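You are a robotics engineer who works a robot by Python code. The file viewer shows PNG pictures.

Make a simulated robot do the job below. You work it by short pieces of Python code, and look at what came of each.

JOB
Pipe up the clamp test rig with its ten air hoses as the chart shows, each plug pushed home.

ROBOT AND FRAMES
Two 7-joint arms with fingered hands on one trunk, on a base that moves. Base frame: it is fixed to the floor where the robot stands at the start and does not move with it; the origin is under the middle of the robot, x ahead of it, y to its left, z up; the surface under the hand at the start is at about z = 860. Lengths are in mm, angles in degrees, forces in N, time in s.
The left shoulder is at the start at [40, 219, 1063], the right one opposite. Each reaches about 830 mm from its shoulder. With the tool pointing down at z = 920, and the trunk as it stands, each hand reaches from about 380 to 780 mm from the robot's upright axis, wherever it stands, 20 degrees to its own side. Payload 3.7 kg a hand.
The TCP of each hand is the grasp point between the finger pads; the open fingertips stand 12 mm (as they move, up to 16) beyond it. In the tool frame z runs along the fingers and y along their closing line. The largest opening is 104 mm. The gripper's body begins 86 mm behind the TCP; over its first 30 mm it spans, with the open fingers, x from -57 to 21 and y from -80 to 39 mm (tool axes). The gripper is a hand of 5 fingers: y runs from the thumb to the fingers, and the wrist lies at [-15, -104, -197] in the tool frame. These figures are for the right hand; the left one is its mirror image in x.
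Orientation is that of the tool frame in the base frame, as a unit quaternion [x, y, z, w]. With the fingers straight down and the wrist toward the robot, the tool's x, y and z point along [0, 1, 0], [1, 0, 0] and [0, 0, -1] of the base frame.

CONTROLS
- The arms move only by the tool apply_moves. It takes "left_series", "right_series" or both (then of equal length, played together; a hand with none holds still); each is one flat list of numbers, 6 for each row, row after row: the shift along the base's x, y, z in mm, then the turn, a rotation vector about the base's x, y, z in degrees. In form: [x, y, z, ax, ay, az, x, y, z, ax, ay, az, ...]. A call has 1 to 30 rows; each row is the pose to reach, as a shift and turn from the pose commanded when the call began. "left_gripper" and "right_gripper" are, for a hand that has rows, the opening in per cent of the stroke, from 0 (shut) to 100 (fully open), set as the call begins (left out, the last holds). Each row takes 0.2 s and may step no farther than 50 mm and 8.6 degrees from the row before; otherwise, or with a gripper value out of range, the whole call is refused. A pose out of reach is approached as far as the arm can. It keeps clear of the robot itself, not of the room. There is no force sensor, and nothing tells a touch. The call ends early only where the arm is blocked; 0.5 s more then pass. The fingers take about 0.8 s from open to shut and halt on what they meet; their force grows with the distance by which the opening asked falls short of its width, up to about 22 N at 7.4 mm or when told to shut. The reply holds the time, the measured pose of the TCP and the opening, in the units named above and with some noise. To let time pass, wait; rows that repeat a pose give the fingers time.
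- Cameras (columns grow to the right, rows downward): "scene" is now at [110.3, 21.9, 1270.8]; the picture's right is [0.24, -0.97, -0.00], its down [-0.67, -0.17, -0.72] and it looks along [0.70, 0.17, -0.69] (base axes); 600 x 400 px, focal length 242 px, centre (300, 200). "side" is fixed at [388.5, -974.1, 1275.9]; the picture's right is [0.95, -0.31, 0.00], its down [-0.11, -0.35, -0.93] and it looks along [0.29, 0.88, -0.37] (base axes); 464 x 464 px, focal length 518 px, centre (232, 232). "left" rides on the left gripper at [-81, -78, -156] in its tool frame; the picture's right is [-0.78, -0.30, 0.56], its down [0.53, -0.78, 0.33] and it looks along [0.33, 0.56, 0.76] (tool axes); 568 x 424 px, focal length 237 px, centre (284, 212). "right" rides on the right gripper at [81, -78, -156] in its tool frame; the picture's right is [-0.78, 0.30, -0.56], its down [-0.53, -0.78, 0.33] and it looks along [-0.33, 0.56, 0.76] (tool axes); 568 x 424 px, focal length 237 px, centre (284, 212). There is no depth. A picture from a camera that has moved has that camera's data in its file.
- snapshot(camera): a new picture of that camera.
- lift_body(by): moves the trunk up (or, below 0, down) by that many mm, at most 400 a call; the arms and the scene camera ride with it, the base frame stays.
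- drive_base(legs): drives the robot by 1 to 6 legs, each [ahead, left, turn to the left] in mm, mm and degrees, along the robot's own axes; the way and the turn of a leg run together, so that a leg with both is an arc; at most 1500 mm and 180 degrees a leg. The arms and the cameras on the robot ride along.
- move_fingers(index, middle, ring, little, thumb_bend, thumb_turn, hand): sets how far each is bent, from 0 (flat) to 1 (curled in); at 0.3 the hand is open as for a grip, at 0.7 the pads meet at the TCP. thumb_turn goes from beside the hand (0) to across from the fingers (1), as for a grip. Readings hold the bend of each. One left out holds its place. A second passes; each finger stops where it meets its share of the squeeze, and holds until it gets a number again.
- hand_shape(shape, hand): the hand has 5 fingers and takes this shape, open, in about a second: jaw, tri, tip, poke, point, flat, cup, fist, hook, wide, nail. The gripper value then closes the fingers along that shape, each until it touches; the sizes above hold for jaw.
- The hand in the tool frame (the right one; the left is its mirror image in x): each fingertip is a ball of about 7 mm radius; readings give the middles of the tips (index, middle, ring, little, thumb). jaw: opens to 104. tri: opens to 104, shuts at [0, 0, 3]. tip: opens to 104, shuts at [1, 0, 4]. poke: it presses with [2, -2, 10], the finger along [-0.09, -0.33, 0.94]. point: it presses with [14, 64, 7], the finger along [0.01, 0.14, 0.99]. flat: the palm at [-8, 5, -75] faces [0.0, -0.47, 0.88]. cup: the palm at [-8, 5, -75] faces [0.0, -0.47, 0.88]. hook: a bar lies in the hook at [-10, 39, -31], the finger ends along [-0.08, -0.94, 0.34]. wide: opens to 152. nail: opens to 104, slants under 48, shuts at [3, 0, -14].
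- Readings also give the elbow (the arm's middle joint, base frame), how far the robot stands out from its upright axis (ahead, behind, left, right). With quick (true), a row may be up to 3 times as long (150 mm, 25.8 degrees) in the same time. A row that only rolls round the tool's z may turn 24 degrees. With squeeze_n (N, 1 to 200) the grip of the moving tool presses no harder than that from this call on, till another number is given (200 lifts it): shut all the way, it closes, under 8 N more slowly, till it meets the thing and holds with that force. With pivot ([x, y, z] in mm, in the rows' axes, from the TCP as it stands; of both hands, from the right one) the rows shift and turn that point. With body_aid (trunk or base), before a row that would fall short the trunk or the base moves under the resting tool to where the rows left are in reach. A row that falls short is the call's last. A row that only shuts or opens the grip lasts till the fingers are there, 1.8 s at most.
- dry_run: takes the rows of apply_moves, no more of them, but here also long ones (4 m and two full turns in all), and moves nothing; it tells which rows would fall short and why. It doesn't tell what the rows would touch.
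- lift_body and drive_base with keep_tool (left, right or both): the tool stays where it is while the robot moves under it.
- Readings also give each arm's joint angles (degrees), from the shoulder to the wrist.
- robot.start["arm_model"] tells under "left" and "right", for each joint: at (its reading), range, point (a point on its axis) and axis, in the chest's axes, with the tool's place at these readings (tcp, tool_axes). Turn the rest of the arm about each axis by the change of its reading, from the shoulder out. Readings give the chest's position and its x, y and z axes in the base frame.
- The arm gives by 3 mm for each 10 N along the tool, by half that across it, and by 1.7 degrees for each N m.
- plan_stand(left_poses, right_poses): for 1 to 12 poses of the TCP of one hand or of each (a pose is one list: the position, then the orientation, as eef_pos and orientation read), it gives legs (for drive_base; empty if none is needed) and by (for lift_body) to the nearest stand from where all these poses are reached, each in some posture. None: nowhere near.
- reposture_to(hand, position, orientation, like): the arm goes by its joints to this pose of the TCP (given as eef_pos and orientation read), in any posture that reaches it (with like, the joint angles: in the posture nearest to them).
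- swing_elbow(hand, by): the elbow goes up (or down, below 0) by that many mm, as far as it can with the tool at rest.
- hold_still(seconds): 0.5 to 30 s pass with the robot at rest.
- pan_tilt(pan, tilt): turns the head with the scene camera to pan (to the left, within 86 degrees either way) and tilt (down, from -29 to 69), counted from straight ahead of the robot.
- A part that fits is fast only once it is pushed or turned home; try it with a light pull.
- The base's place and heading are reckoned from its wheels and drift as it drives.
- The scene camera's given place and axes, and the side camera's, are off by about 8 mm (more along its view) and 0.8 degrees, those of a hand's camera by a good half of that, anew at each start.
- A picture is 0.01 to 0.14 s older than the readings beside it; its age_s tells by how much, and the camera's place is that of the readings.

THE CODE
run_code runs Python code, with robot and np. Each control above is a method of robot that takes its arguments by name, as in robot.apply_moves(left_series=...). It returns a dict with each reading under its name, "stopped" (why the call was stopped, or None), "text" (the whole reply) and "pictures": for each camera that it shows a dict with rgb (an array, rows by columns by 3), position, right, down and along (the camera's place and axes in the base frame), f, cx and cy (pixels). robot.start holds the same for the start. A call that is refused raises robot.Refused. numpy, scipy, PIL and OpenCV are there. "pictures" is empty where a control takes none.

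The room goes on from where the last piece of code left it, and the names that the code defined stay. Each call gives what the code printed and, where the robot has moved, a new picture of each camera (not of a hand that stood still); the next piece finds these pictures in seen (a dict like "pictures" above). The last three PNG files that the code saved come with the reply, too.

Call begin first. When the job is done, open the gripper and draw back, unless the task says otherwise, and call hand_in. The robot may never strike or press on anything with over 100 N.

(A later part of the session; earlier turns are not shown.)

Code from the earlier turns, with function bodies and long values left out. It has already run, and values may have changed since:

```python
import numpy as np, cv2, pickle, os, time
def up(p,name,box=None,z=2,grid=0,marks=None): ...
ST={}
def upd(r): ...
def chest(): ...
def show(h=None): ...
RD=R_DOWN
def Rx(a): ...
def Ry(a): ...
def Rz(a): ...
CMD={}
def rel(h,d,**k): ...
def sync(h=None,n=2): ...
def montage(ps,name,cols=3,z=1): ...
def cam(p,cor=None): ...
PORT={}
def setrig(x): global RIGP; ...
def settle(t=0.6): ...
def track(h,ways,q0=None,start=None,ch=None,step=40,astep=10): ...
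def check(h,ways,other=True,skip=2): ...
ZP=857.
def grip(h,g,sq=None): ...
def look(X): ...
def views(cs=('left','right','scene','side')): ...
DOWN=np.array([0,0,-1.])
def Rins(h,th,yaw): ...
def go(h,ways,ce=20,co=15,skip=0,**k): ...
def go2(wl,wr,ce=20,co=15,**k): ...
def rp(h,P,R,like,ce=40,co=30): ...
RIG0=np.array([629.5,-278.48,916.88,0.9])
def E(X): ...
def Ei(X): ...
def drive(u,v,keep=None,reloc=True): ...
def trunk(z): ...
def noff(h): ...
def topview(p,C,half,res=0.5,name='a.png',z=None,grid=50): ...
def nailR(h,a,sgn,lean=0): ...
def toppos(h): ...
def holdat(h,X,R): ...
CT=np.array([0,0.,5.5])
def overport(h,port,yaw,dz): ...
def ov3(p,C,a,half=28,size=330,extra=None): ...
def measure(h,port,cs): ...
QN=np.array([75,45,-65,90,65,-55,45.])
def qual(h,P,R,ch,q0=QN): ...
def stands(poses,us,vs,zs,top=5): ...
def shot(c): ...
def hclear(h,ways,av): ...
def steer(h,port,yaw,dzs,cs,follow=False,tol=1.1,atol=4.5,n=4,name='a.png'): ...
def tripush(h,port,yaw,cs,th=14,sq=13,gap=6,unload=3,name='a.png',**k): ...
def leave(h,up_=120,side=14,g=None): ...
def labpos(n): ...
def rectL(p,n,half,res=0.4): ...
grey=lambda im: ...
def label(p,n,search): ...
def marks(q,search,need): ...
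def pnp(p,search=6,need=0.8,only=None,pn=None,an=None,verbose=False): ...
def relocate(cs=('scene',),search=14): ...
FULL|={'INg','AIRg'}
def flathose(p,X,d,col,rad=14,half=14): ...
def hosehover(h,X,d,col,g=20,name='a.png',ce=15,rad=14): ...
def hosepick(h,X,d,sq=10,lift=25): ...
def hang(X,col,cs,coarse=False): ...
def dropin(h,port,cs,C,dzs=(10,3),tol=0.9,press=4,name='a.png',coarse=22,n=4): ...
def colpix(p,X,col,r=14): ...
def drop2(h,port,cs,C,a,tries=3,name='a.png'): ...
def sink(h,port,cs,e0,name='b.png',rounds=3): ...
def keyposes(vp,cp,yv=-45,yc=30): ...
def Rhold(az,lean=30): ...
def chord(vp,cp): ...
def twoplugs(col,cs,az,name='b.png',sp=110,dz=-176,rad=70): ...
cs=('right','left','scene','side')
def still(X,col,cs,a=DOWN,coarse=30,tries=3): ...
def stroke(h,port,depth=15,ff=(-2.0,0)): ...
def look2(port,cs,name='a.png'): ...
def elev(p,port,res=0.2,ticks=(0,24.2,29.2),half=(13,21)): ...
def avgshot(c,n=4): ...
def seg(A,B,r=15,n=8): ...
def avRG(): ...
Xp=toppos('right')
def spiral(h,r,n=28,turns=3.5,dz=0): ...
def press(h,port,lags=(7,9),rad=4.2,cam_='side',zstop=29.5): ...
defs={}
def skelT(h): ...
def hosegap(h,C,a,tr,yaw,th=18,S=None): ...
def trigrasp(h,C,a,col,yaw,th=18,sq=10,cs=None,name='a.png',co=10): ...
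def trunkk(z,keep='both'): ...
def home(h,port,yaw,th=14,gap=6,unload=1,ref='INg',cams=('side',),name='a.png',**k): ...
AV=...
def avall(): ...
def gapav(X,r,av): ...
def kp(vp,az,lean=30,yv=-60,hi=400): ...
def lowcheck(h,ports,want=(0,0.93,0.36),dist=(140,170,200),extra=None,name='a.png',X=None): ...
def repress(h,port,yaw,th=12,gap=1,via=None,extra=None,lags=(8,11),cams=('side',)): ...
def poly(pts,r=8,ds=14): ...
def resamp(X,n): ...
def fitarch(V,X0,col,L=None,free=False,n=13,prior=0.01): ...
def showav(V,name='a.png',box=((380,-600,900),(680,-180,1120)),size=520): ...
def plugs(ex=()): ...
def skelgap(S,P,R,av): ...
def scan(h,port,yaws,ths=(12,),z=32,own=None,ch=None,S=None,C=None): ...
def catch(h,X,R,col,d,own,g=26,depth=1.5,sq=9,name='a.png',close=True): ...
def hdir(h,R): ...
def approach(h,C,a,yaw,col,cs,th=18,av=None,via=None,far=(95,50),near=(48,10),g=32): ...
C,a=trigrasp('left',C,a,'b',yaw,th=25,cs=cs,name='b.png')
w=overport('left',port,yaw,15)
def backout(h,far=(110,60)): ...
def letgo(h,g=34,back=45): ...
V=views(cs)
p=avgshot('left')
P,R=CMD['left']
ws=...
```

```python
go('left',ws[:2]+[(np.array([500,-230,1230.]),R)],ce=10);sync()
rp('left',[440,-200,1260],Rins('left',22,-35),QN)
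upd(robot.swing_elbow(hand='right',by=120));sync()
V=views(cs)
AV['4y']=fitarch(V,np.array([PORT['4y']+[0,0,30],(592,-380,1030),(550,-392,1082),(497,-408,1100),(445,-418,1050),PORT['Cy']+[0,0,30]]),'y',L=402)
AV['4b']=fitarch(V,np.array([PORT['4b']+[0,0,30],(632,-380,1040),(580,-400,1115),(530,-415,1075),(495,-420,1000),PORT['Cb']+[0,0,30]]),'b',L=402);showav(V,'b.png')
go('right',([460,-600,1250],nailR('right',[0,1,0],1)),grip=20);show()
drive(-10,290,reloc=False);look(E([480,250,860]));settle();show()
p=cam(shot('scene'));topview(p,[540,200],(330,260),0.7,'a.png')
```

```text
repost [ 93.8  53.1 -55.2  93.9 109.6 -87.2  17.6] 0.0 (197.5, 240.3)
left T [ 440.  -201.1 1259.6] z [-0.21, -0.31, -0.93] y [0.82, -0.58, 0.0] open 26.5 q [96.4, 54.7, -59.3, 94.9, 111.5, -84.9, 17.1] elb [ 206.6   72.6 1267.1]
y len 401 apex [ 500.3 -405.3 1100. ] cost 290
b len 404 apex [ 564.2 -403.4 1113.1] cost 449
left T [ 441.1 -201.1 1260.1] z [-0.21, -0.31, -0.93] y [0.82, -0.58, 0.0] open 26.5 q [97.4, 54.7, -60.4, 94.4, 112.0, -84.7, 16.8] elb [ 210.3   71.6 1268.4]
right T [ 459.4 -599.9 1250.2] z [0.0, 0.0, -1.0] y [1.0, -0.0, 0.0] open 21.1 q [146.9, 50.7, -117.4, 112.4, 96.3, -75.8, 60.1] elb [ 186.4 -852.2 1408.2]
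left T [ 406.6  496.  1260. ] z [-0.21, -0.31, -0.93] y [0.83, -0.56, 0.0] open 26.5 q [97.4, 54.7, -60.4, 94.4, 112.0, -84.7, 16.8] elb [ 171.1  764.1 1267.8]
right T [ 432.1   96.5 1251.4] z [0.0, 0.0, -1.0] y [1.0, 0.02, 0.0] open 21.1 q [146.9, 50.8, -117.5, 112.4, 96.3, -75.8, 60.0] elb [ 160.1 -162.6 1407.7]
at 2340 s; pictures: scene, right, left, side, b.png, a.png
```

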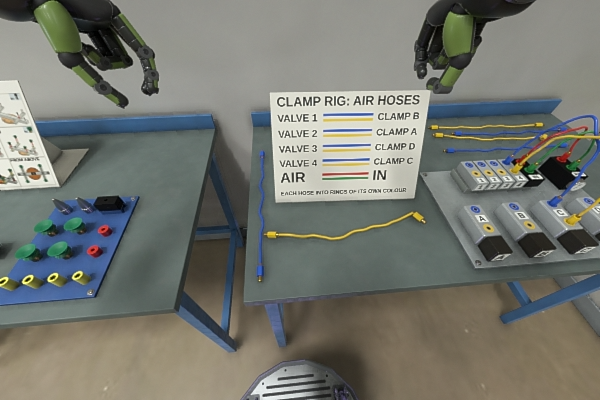

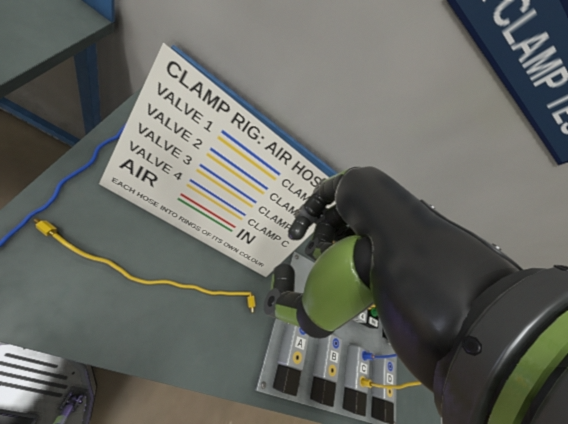

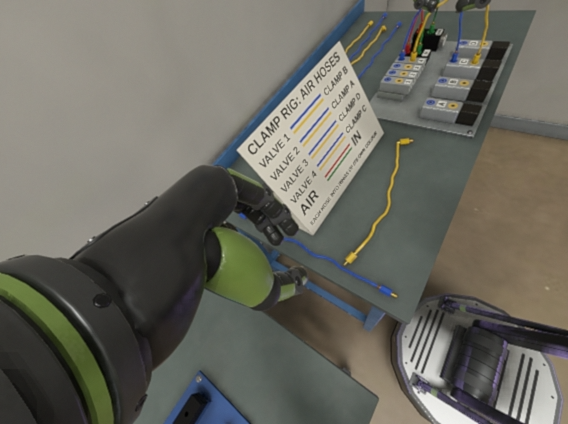

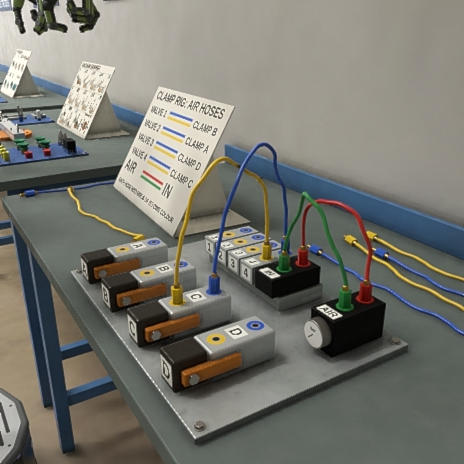

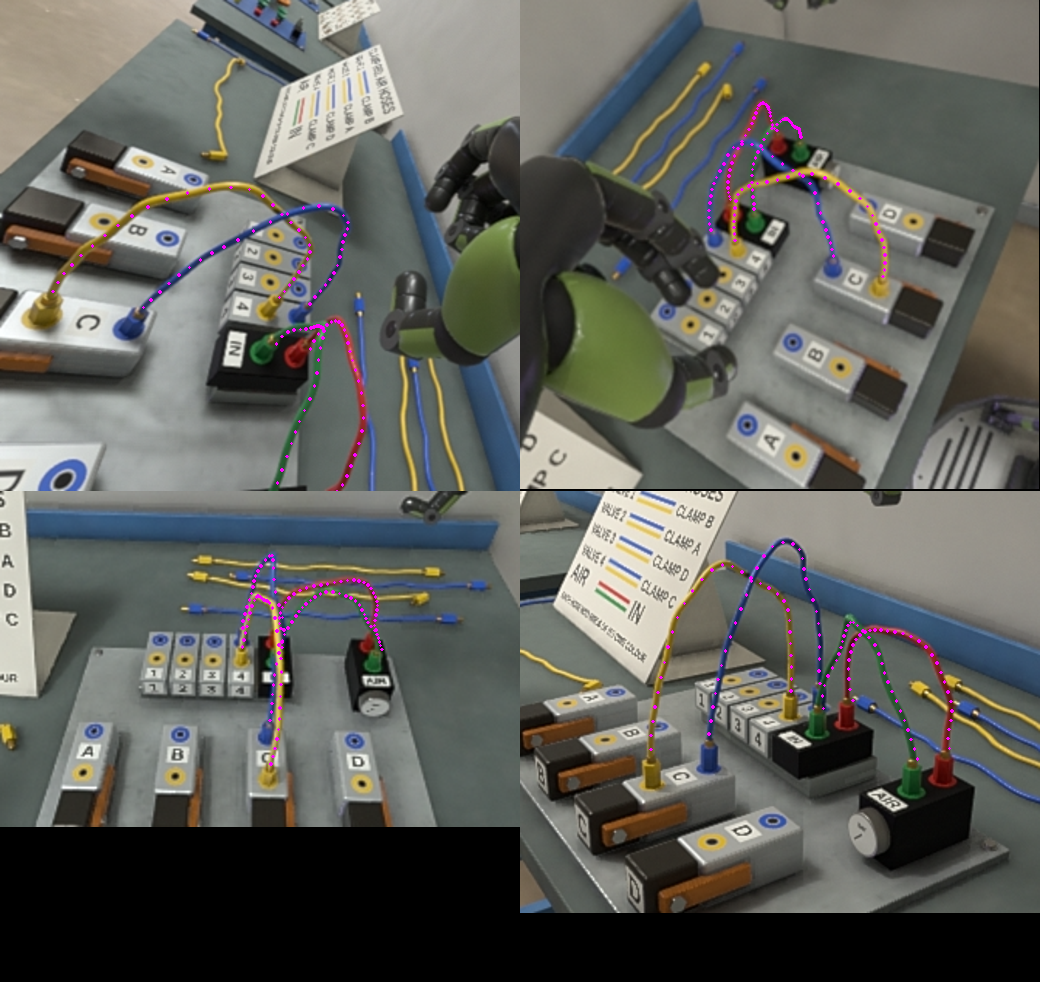

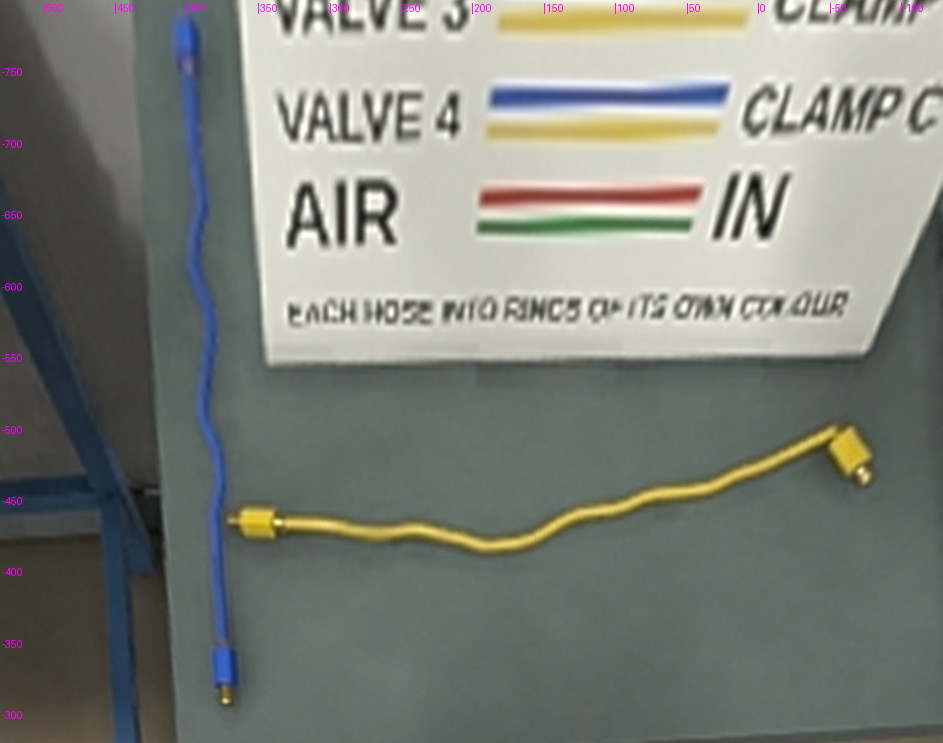

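```python
X=np.array([420.,190]);R=nailR('right',[0,1,0],1)
print(qual('right',np.r_[X,ZP]-R@noff('right'),R,chest())[:2])
go('right',(np.array([420,170,1000.]),R))
X,d=hosehover('right',X,[0,1,0],'y',rad=18)
hosepick('right',X,d,sq=9,lift=30)
rel('right',[0,0,60],step=10);settle()
p=shot('right');up(p,'b.png',(120,100,420,350),3)
```

```text
(np.float64(30.920709860152826), array([ 53. ,  39.4, -84.8, 113.1,  19.6, -77.9,  83.6]))
hose [420.6 190.  853. ] [0.09, 1.0, 0.0] peak 135 n 57
down -4 [ 1.9  0.7 -0.7]
open 0.0 [  4.1   2.7 -13.9] [  2.9 -13.2 -14.8] gap 15.9
at 2355 s; pictures: scene, right, side, a.png, b.png
```

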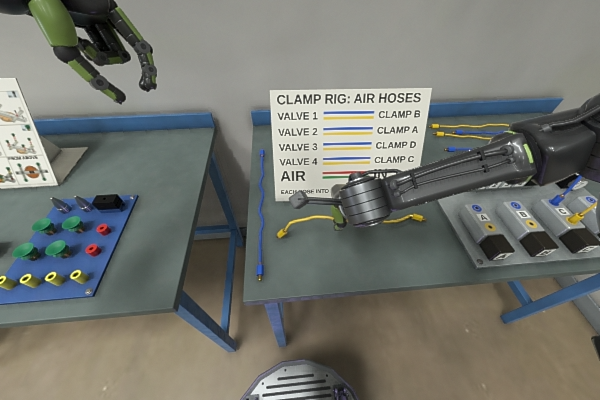

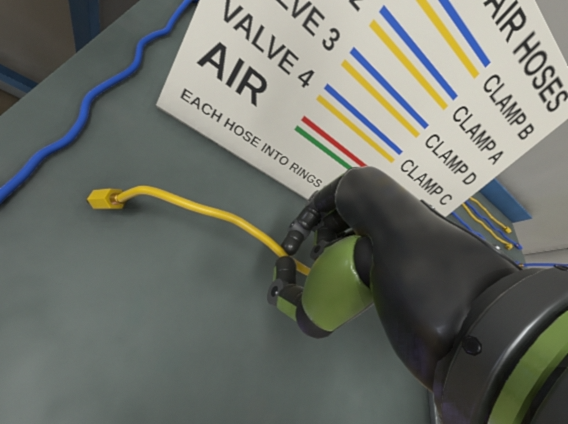

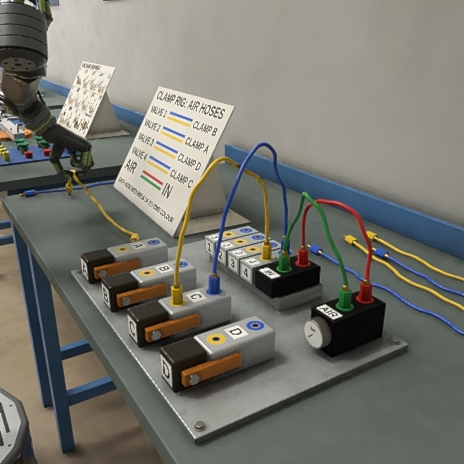

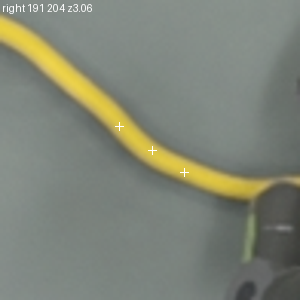

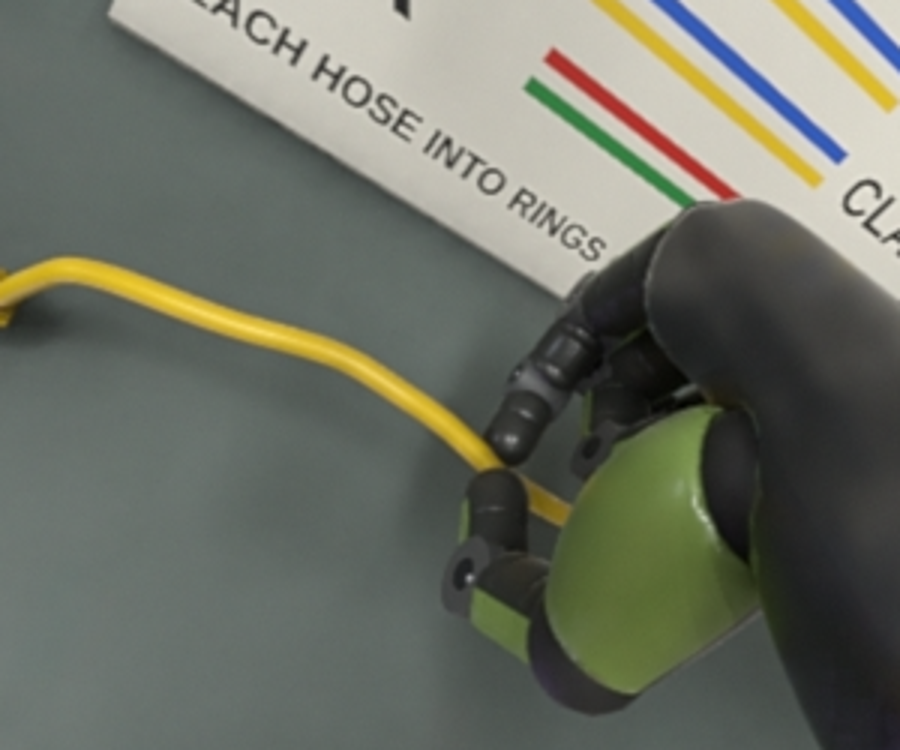

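```python
rel('right',[0,0,220],step=12);settle(0.5);rel('right',[20,0,110],step=15);print(toppos('right'),ST['right_fingertips'][0],ST['right_fingertips'][4])
def RholdL(az,lean=30,pitch=0): return Rz(az)@Ry(pitch)@Rx(-lean)@Rz(-90)@RD
print(np.round(RholdL(48,30,35),2))
Rl=Rins('left',18,-48);Xh=PORT['3y']+[18,20,0]+Rz(48)@[-115,0,0]
poses=[('right',)+holdat('right',Xh+[0,0,460],Rhold(42,30)),('right',)+holdat('right',Xh+[0,0,290],Rhold(42,30)),('right',)+holdat('right',[510,-430,1160],Rhold(42,30)),
 ('left',PORT['3y']+[18,20,52]-Rl@CT+[50,50,50],Rl),('left',PORT['3y']+[0,0,30]-Rl@CT,Rl),('left',)+holdat('left',[550,-388,1130],RholdL(48,30,30))]
o=stands(poses,[60,100,140,170],[-500,-450,-400,-350],[1260,1320,1380],5)
```

```text
[ 436.9  192.3 1276.8] [4.1, 2.7, -13.9] [2.9, -13.2, -14.8]
[[ 0.6  0.8  0. ]
 [ 0.6 -0.4 -0.7]
 [-0.6  0.4 -0.7]]
(20, 140, -450, 1380, [23, 28, 30, 47, 40, 20])
(19, 140, -400, 1380, [19, 24, 26, 48, 39, 24])
(19, 170, -350, 1380, [19, 24, 25, 49, 38, 21])
(18, 140, -500, 1320, [23, 30, 33, 50, 47, 18])
(18, 170, -400, 1380, [24, 28, 30, 50, 38, 18])
at 2362 s; pictures: scene, right, side
```

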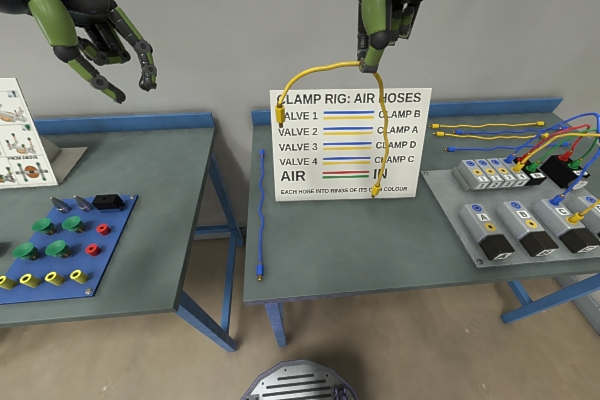

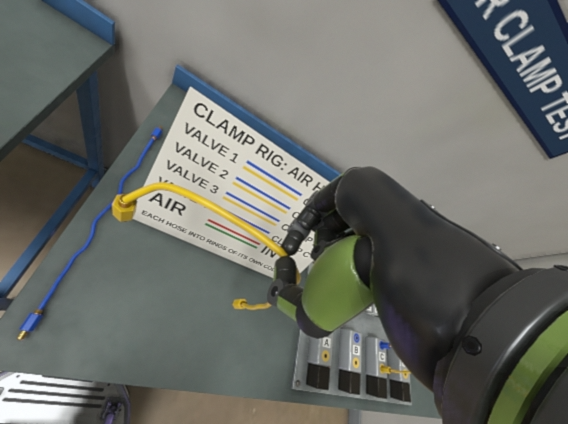

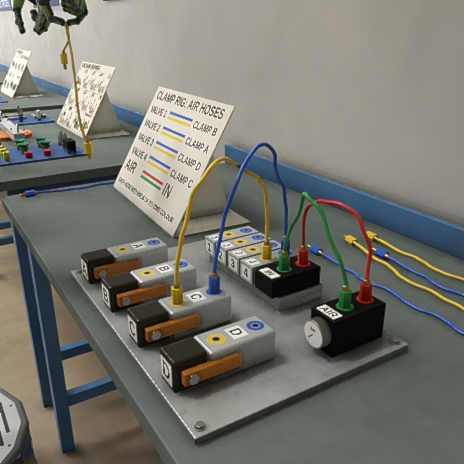

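```python
src='''
def RholdL(az,lean=30,pitch=0): return Rz(az)@Ry(pitch)@Rx(-lean)@Rz(-90)@RD
'''
open('/workdir/runs/start0/lib60.py','a').write(src)
trunk(1370);rel('right',[20,0,1420-toppos('right')[2]],step=15)
drive(-10,-440,reloc=False);drive(135,-450);show()
go('left',([590,-170,1260],Rins('left',18,-50)));sync()
w=holdat('right',[585,-360,1405],Rhold(42,30));check('right',[w]);go('right',w,step=20,astep=5);settle(2)
look(E([580,-400,1100]))
Xp=toppos('right');C,a,V=still(Xp+Rz(45)@[40,0,-262],'y',cs,DOWN,60);print(C-Xp)
montage([ov3(p,C,a,45,260) for p in V.values()],'a.png',4)
```

```text
rig at [-0.97, 40.48, 0.0, 3.44] marks 19 rms 0.03 base [ 131.9 -453.6    0. ]
left T [ 585.8 -233.5 1266.3] z [-0.21, -0.31, -0.93] y [0.82, -0.57, 0.0] open 26.5 q [97.8, 54.1, -59.9, 93.7, 112.0, -85.5, 17.1] elb [ 353.    36.3 1271.6]
right T [ 639.1 -541.3 1405.9] z [-0.0, 0.0, -1.0] y [1.0, -0.1, -0.0] open 0.0 q [138.3, 24.8, -91.7, 73.9, 95.9, -99.8, 56.1] elb [ 396.2 -760.5 1454.3]
right ikerr 4.6 env (263.3, 'wall', 16) other (154.1, (0, 4)) q [ 116.4   -8.3  -77.7   11.   163.  -114.   -69.7] elb [ 468.4 -578.  1376.9]
right ikerr 4.6 env (263.3, 'wall', 16) other (154.1, (0, 4)) q [ 116.4   -8.3  -77.7   11.   163.  -114.   -69.7] elb [ 468.4 -578.  1376.9]
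Traceback (most recent call last):
  File "code255", line 8, in <module>
    w=holdat('right',[585,-360,1405],Rhold(42,30));check('right',[w]);go('right',w,step=20,astep=5);settle(2)
                                                                      ~~^^^^^^^^^^^^^^^^^^^^^^^^^^^
RuntimeError: path not clear
at 2406 s; pictures: scene, right, left, side
```

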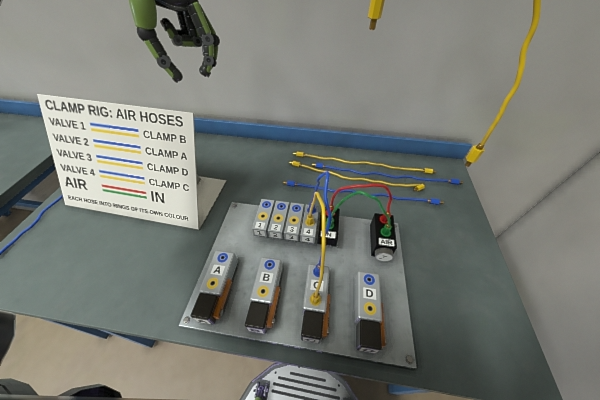

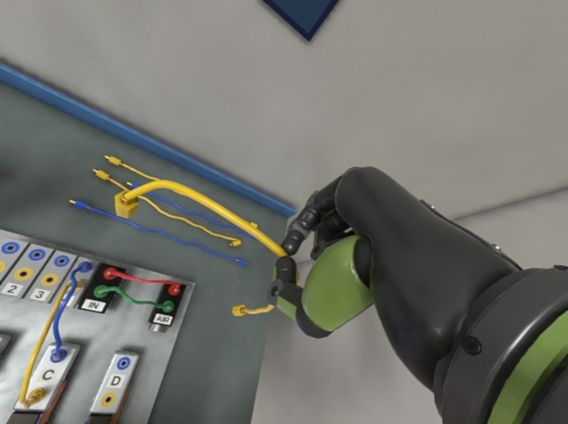

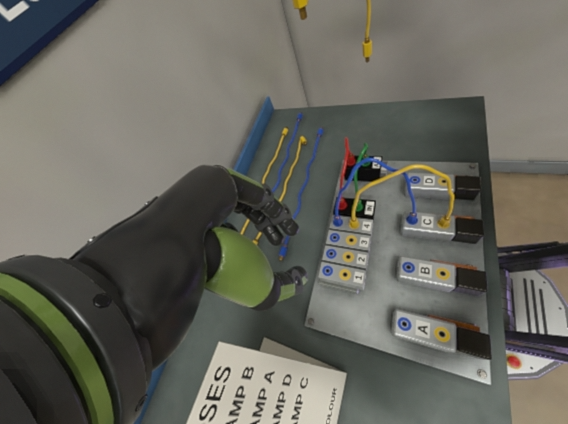

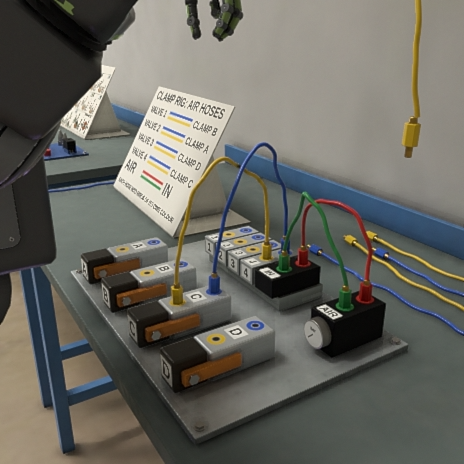

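```python
src='''
def moveav(old):
    for k,A in AV.items():
        X=(A[:,:3]-old[:3])@Rz(old[3]-RIG0[3])+RIG0[:3];AV[k]=np.c_[E(X),A[:,3]]
_relocate0=globals().get('_relocate0') or relocate
def relocate(*a,**k):
    old=np.array(RIGP,float).copy();r=_relocate0(*a,**k);moveav(old);return r
'''
open('/workdir/runs/start0/lib61.py','w').write(src);exec(src)
moveav(np.array([-1.65,26.45,0,2.1]));print(AV['4y'][0],PORT['4y'],PORT['3y'])
w=holdat('right',PORT['3y']+[-30,-55,485],Rhold(38,33));check('right',[w]);go('right',w,step=20,astep=5);settle(2)
look(E([580,-400,1100]))
Xp=toppos('right');C,a,V=still(Xp+Rz(45)@[40,0,-262],'y',cs,DOWN,60);print(C-Xp)
montage([ov3(p,C,a,45,260) for p in V.values()],'a.png',4)
```

```text
[1241.6 -614.6 1863.8    3. ] [ 599.7 -360.5  916.9] [ 596.7 -320.6  916.9]
right ikerr 0.0 env (289.0, 'wall', 16) other (171.2, (10, 4)) q [ 104.9    4.2  -51.7   42.4  142.3 -100.7  -54.3] elb [ 499.5 -649.4 1328.2]
plug [ 620.1 -319.4 1142.1] axis [0.01, -0.01, -1.0] fit 0.39 n219/5 ['right', 'left', 'scene', 'side']
[  54.2   59.8 -255.6]
at 2420 s; pictures: scene, right, side, a.png
```

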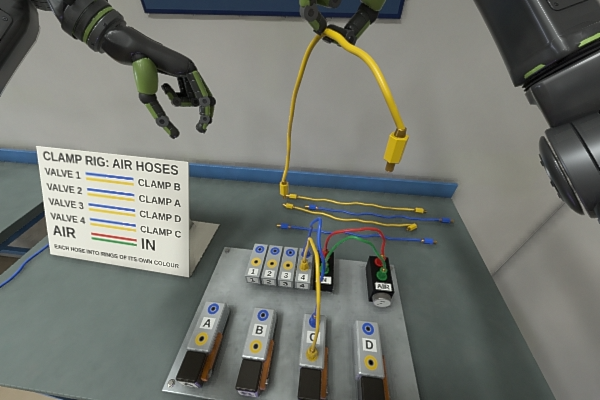

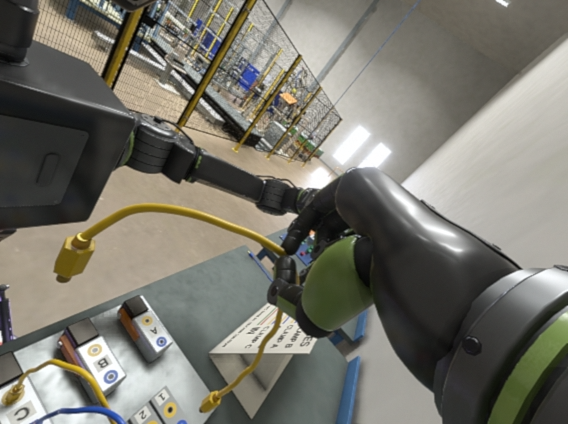

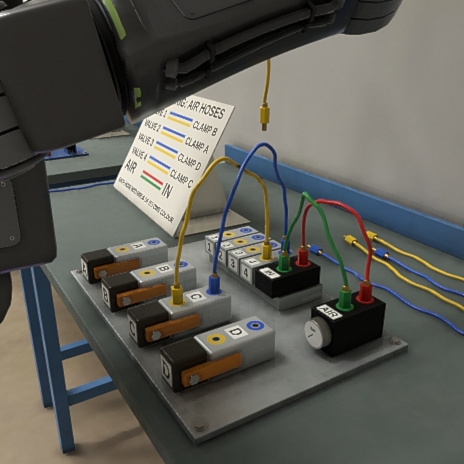

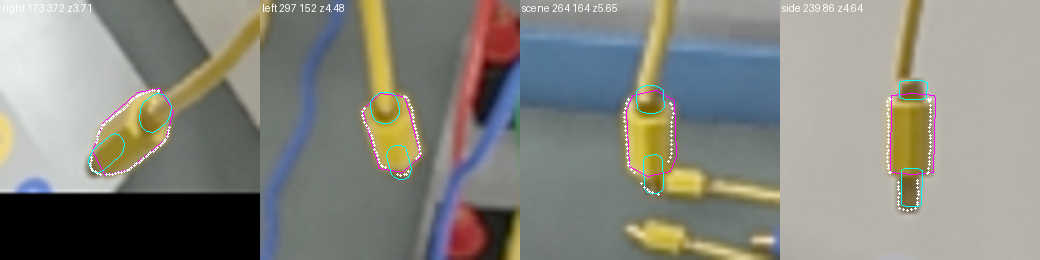

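```python
off=np.array([-1.65,26.45,0,2.1]);print(RIG0,RIGP)
for k,A in AV.items(): AV[k]=np.c_[(Ei(A[:,:3])-RIG0[:3])@Rz(off[3]-RIG0[3]).T+off[:3],A[:,3]]
print(AV['4y'][0]);moveav(np.array(RIG0)+off);print(AV['4y'][0],PORT['4y'])
port='3y';relp=C-Xp
Xh=PORT[port]+[16,20,52]-relp
w=[holdat('right',Xh+[0,0,165],Rhold(38,33)),holdat('right',Xh,Rhold(38,33))]
print(hclear('right',w,avall()));go('right',w,step=14,astep=4);settle(1.5)
upd(robot.swing_elbow(hand='right',by=120));sync();look(E([580,-400,980]));settle(1)
C,a,V=still(PORT[port]+[16,20,52],'y',cs,DOWN,30)
Xp=toppos('right');AV['3y']=fitarch(V,np.array([C+[0,0,17],C*0.6+Xp*0.4+[8,8,0],Xp,Xp+Rz(45)@[-70,0,0],Xp+Rz(45)@[-110,0,-60]]),'y',free=True,L=402);showav(V,box=((380,-600,900),(680,-180,1250)))
grip('left',30);scan('left',port,range(-90,-14,15),(18,),own='3y',C=C);scan('left',port,range(-90,-14,15),(14,),own='3y')
```

```text
[ 629.5 -278.5  916.9    0.9] [ 628.5 -238.   916.9    4.3]
[ 596.2 -373.9  946.9    3. ]
[ 599.7 -360.5  946.9    3. ] [ 599.7 -360.5  916.9]
84.5
plug [ 610.2 -302.3  966.3] axis [-0.0, -0.01, -1.0] fit 0.41 n142/12 ['right', 'left', 'scene', 'side']
y len 395 apex [ 542.7 -372.1 1220.8] cost 134
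18 -90 {'4b': (14, 14), '3y': (13, 13)} mg 29 env (62.7, 'valves')
18 -75 {'4b': (17, 17), '3y': (15, 15)} mg 40 env (62.7, 'valves')
18 -60 {'4b': (19, 19), '3y': (17, 17)} mg 51 env (62.7, 'valves')
18 -45 {'3y': (19, 19)} mg 45 env (62.7, 'valves')
18 -30 {'3y': (20, 20)} mg 37 env (62.7, 'valves')
18 -15 {'3y': (20, 20)} mg 30 env (62.7, 'valves')
14 -90 {'4y': (-4, -4), '4b': (2, -6), '3y': (-12, -12), 'plugs': (7, 4)} mg 36 env (45.6, 'valves')
14 -75 {'4y': (-1, -1), '4b': (3, 2), '3y': (-13, -13), 'plugs': (7, 7)} mg 47 env (45.6, 'valves')
14 -60 {'4y': (4, 4), '4b': (6, 6), '3y': (-12, -12), 'plugs': (7, 7)} mg 48 env (45.6, 'valves')
14 -45 {'4y': (10, 10), '4b': (7, 7), '3y': (-10, -10), 'plugs': (10, 10)} mg 40 env (45.6, 'valves')
14 -30 {'4y': (15, 15), '4b': (11, 11), '3y': (-7, -7), 'plugs': (15, 15)} mg 32 env (45.6, 'valves')
14 -15 {'4b': (15, 15), '3y': (-4, -4), 'plugs': (20, 20)} mg 27 env (45.6, 'valves')
at 2431 s; pictures: scene, right, left, side, a.png
```

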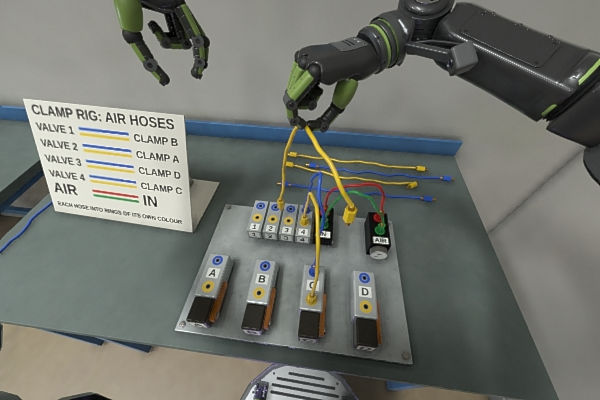

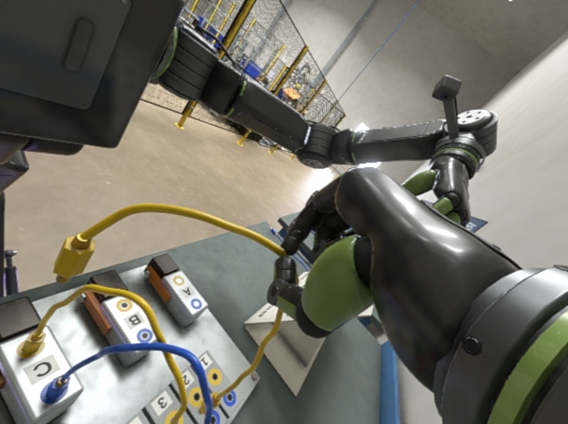

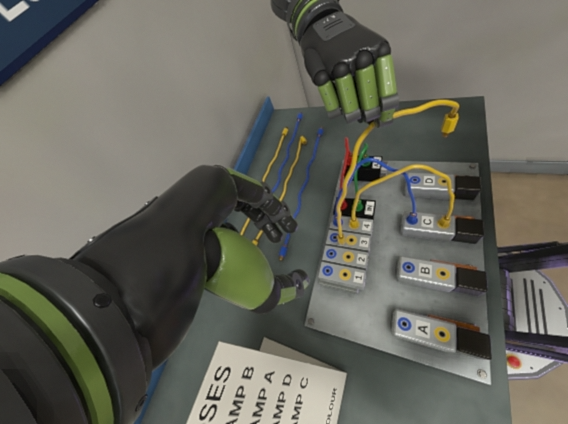

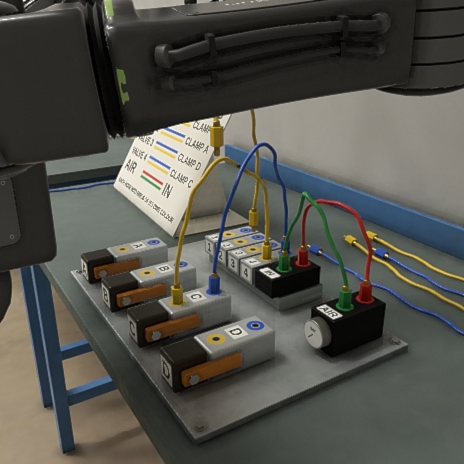

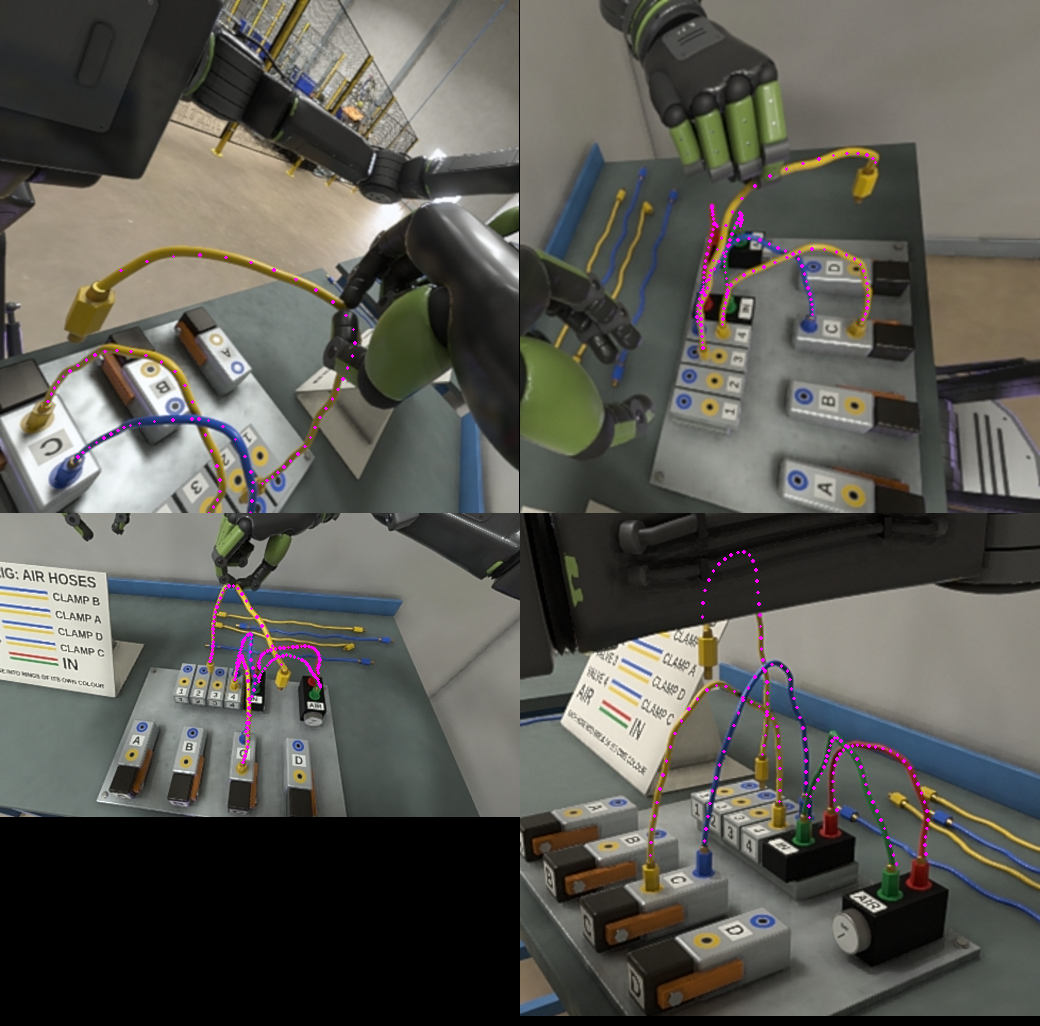

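```python
yaw=-36;oth=np.vstack([A for k,A in AV.items() if k!='3y'])
C,a,V=approach('left',C,a,yaw,'y',cs,av=oth)
C,a=trigrasp('left',C,a,'y',yaw,th=18,cs=cs,name='b.png')
go2([overport('left',port,yaw,15)],[(CMD['right'][0]+[-18,-24,-45],CMD['right'][1])],ce=4,step=12);settle()
print('chord',np.linalg.norm(toppos('right')-PORT[port]-[0,0,30]))
e,V=steer('left',port,yaw,[9,3],cs)
```

```text
hose clearance 78.5 pair at grasp (60.0, (17, 0))
plug [ 610.3 -300.8  965.5] axis [0.02, -0.02, -1.0] fit 0.34 n182/8 ['right', 'left', 'scene', 'side']
left c [-2.  -3.4  7.5] th 18.8 ph -0.4 open 33.8 tips y [ 23.3  22.6 -24.6] rings [7, 10, 18, 11] fit 0.47 n176 sd [0.5 0.6]
left c [1.6 0.9 5.5] th 19.0 ph 0.1 open 33.8 tips y [ 23.3  22.6 -24.6] rings [8, 10, 17, 12] fit 0.35 n173 sd [0.6 0.5]
left c [-0.1 -1.8  3.8] th 19.0 ph -0.7 open 33.8 tips y [ 23.3  22.6 -24.6] rings [8, 10, 18, 12] fit 0.38 n179 sd [0.5 0.5]
left c [-1.6 -1.2  7.4] th 18.4 ph -0.5 open 33.8 tips y [ 23.3  22.6 -24.6] rings [7, 10, 18, 11] fit 0.31 n175 sd [0.5 0.5]
left c [1.3 1.  5.9] th 19.0 ph -0.0 open 33.8 tips y [ 23.3  22.6 -24.6] rings [8, 11, 17, 11] fit 0.39 n177 sd [0.5 0.5]
left c [ 1.7 -2.4  6.7] th 20.4 ph -1.7 open 7.3 tips y [  8.2  10.1 -14.3] rings [8, 13, 18, 11] fit 0.43 n47 sd [1.7 1.5]
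chord 245.0811684733094
tip-port [ 3.5 -0.2 15.5] tilt 3.8 c [ 2.8 -3.4  6.3] th 22 ph -5 fit 0.44 n68 lag [ 2.3 -1.9  0.8] [8, 12, 18, 11]
tip-port [-0.9 -0.4  7.8] tilt 0.4 c [ 2.8 -3.8  7.6] th 22 ph -5 fit 0.35 n64 lag [ 2.3 -2.8 -0. ] [8, 12, 18, 10]
tip-port [ 0.6 -0.1  4.5] tilt 1.9 c [ 2.6 -1.6  7.4] th 21 ph -4 fit 0.48 n53 lag [ 1.6 -0.7  0.8] [8, 12, 18, 11]
=> e [0.2 0.5 4.5] tilt 0.9
at 2453 s; pictures: scene, right, left, side, b.png, a.png
```

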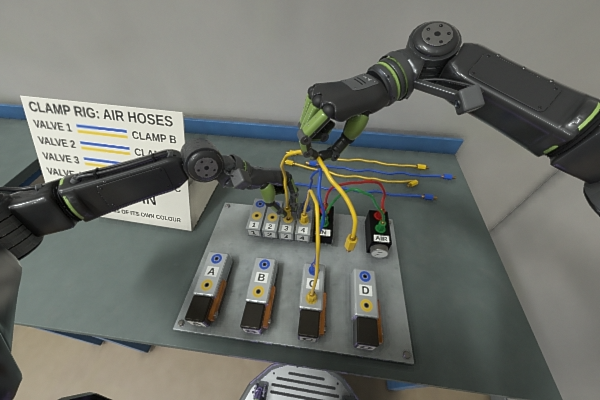

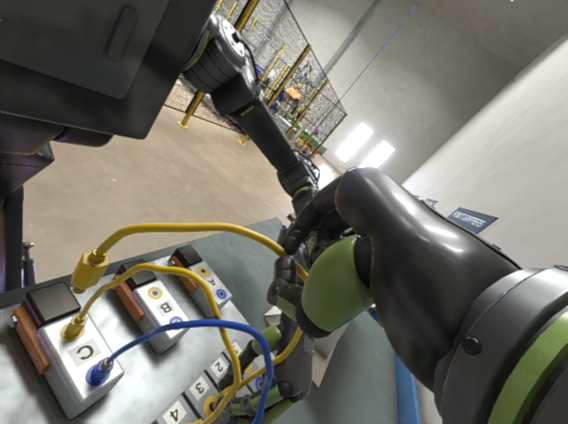

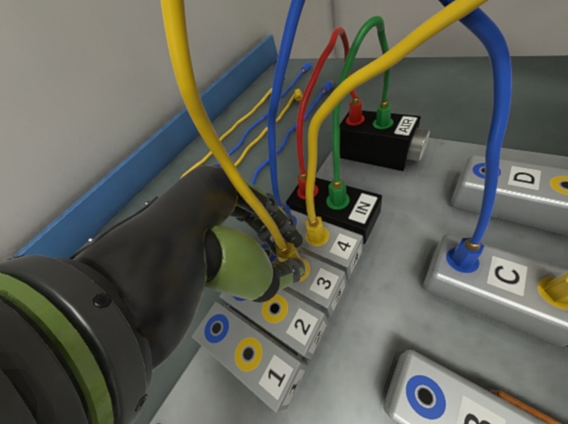

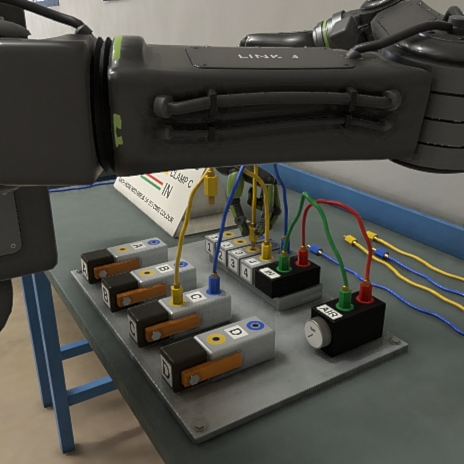

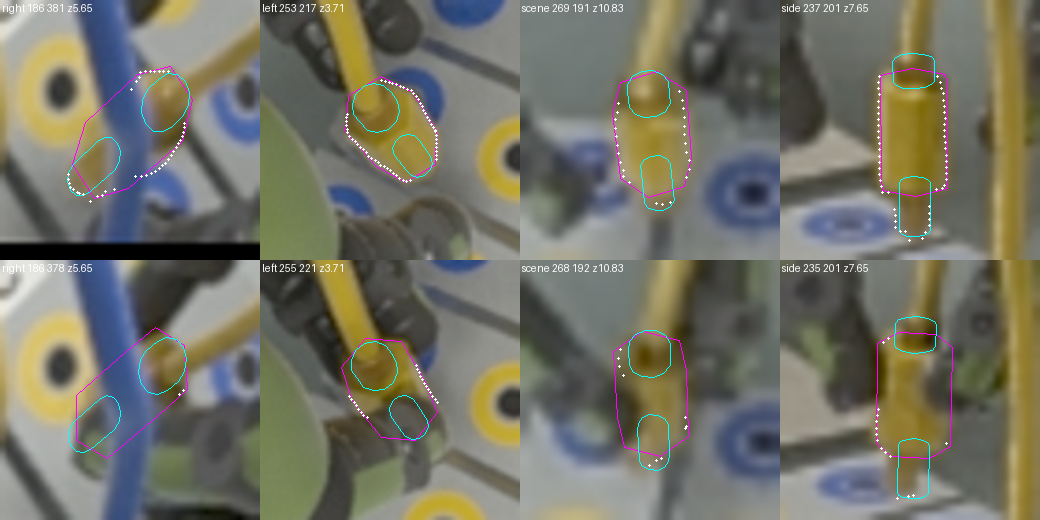

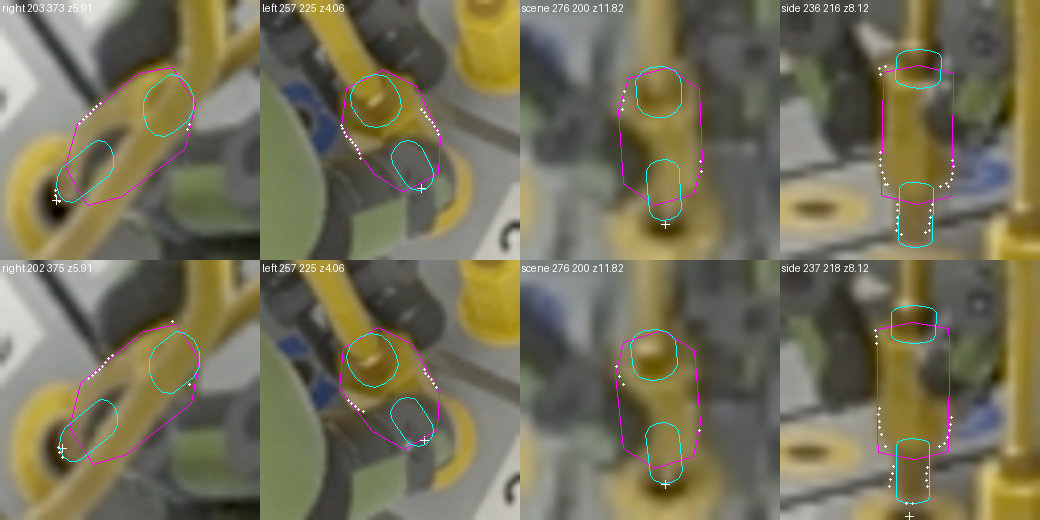

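```python
rel('right',[0,0,-8],step=8);settle()
e,tl,V,im=measure('left',port,cs)
e=sink('left',port,cs,e)
if e[2]<-3.5 and np.linalg.norm(e[:2])<2.8: home('left',port,yaw,th=14,gap=12+e[2],cams=('side',),ref='4y',lags=(7,9,11),zstop=29.0)
```

```text
tip-port [ 0.9 -0.1  4.4] tilt 1.4 c [ 2.5 -1.6  7.3] th 21 ph -4 fit 0.43 n57 lag [ 1.7 -0.8  0.7] [5, 12, 18, 9]
[ 0.2 -1.1 -4.5] lag -0.5 | [ 0.4 -0.4 -8. ] lag -0.5
tip-port [ 0.5 -0.2 -8.2] tilt 4.6 c [ 3.9 -2.1  7. ] th 18 ph -3 fit 0.34 n24 lag [ 2.6 -2.   2. ] [5, 11, 16, 9]
c[-0.9  1.4] z35.8 | p lag5 z32.7 r11.0 c[-0.  -0.4] | w lag3 z29.4 r10.0 c[ 2.2 -1.4] | p lag8 z28.4 r11.1 c[-0.2 -1.1]
at 2490 s; pictures: scene, right, left, side, b.png, a.png
```

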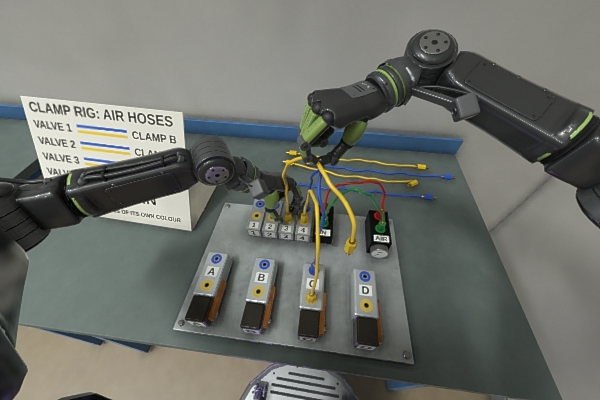

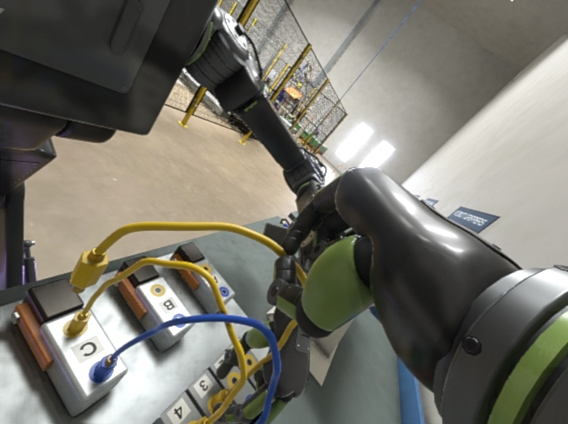

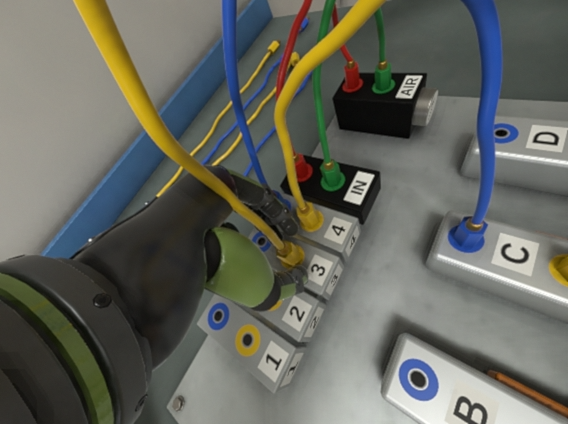

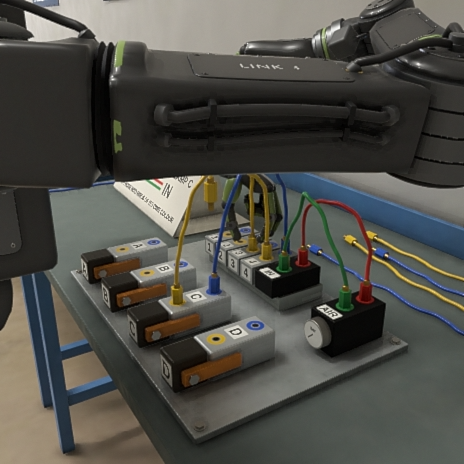

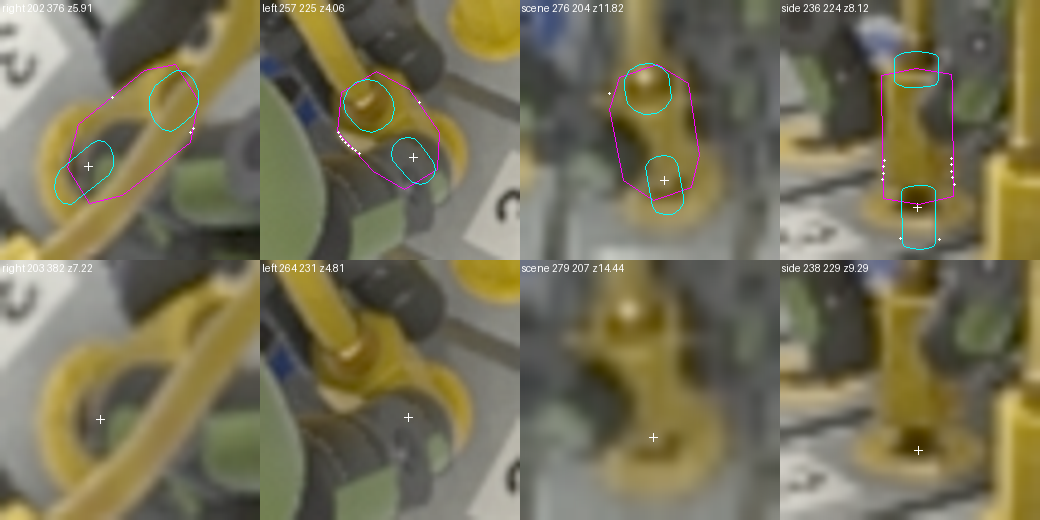

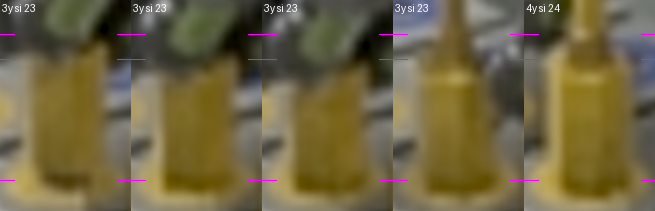

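```python
src=defs['planview'][1].replace("ok['mg']>4","ok['mg']>4 and ok['q'][5]<-10")
open('/workdir/runs/start0/lib61.py','a').write(src+'\n');exec(src)
FULL.add('3y');backout('left',(80,50));settle();sync()
V=views(cs);Xp=toppos('right')
AV['3y']=fitarch(V,np.array([PORT[port]+[0,0,30],PORT[port]*0.5+Xp*0.5+[25,25,15],Xp,Xp+Rz(45)@[-70,0,-10],Xp+Rz(45)@[-110,0,-70]]),'y',free=True,L=400);showav(V,'b.png',box=((380,-600,900),(680,-180,1220)))
p=lowcheck('left',['3y'],want=(0.25,0.93,0.27),dist=(120,150,180));montage([elev(p,k,0.1) for k in('3y','4y','4b')],'a.png',5)
```

```text
y len 395 apex [ 516.1 -398.5 1164.8] cost 116
view left (90, -15, -30, (0.75, -0.4), 120) off 16 P [ 727.1 -367.4  917.4] {'env': np.float64(34.0), 'oth': np.float64(96.0), 'mg': np.float64(43.0), 'el': array([ 427., -113., 1076.])}
hose clearance 35.9
at 2497 s; pictures: scene, left, side, b.png, a.png
```

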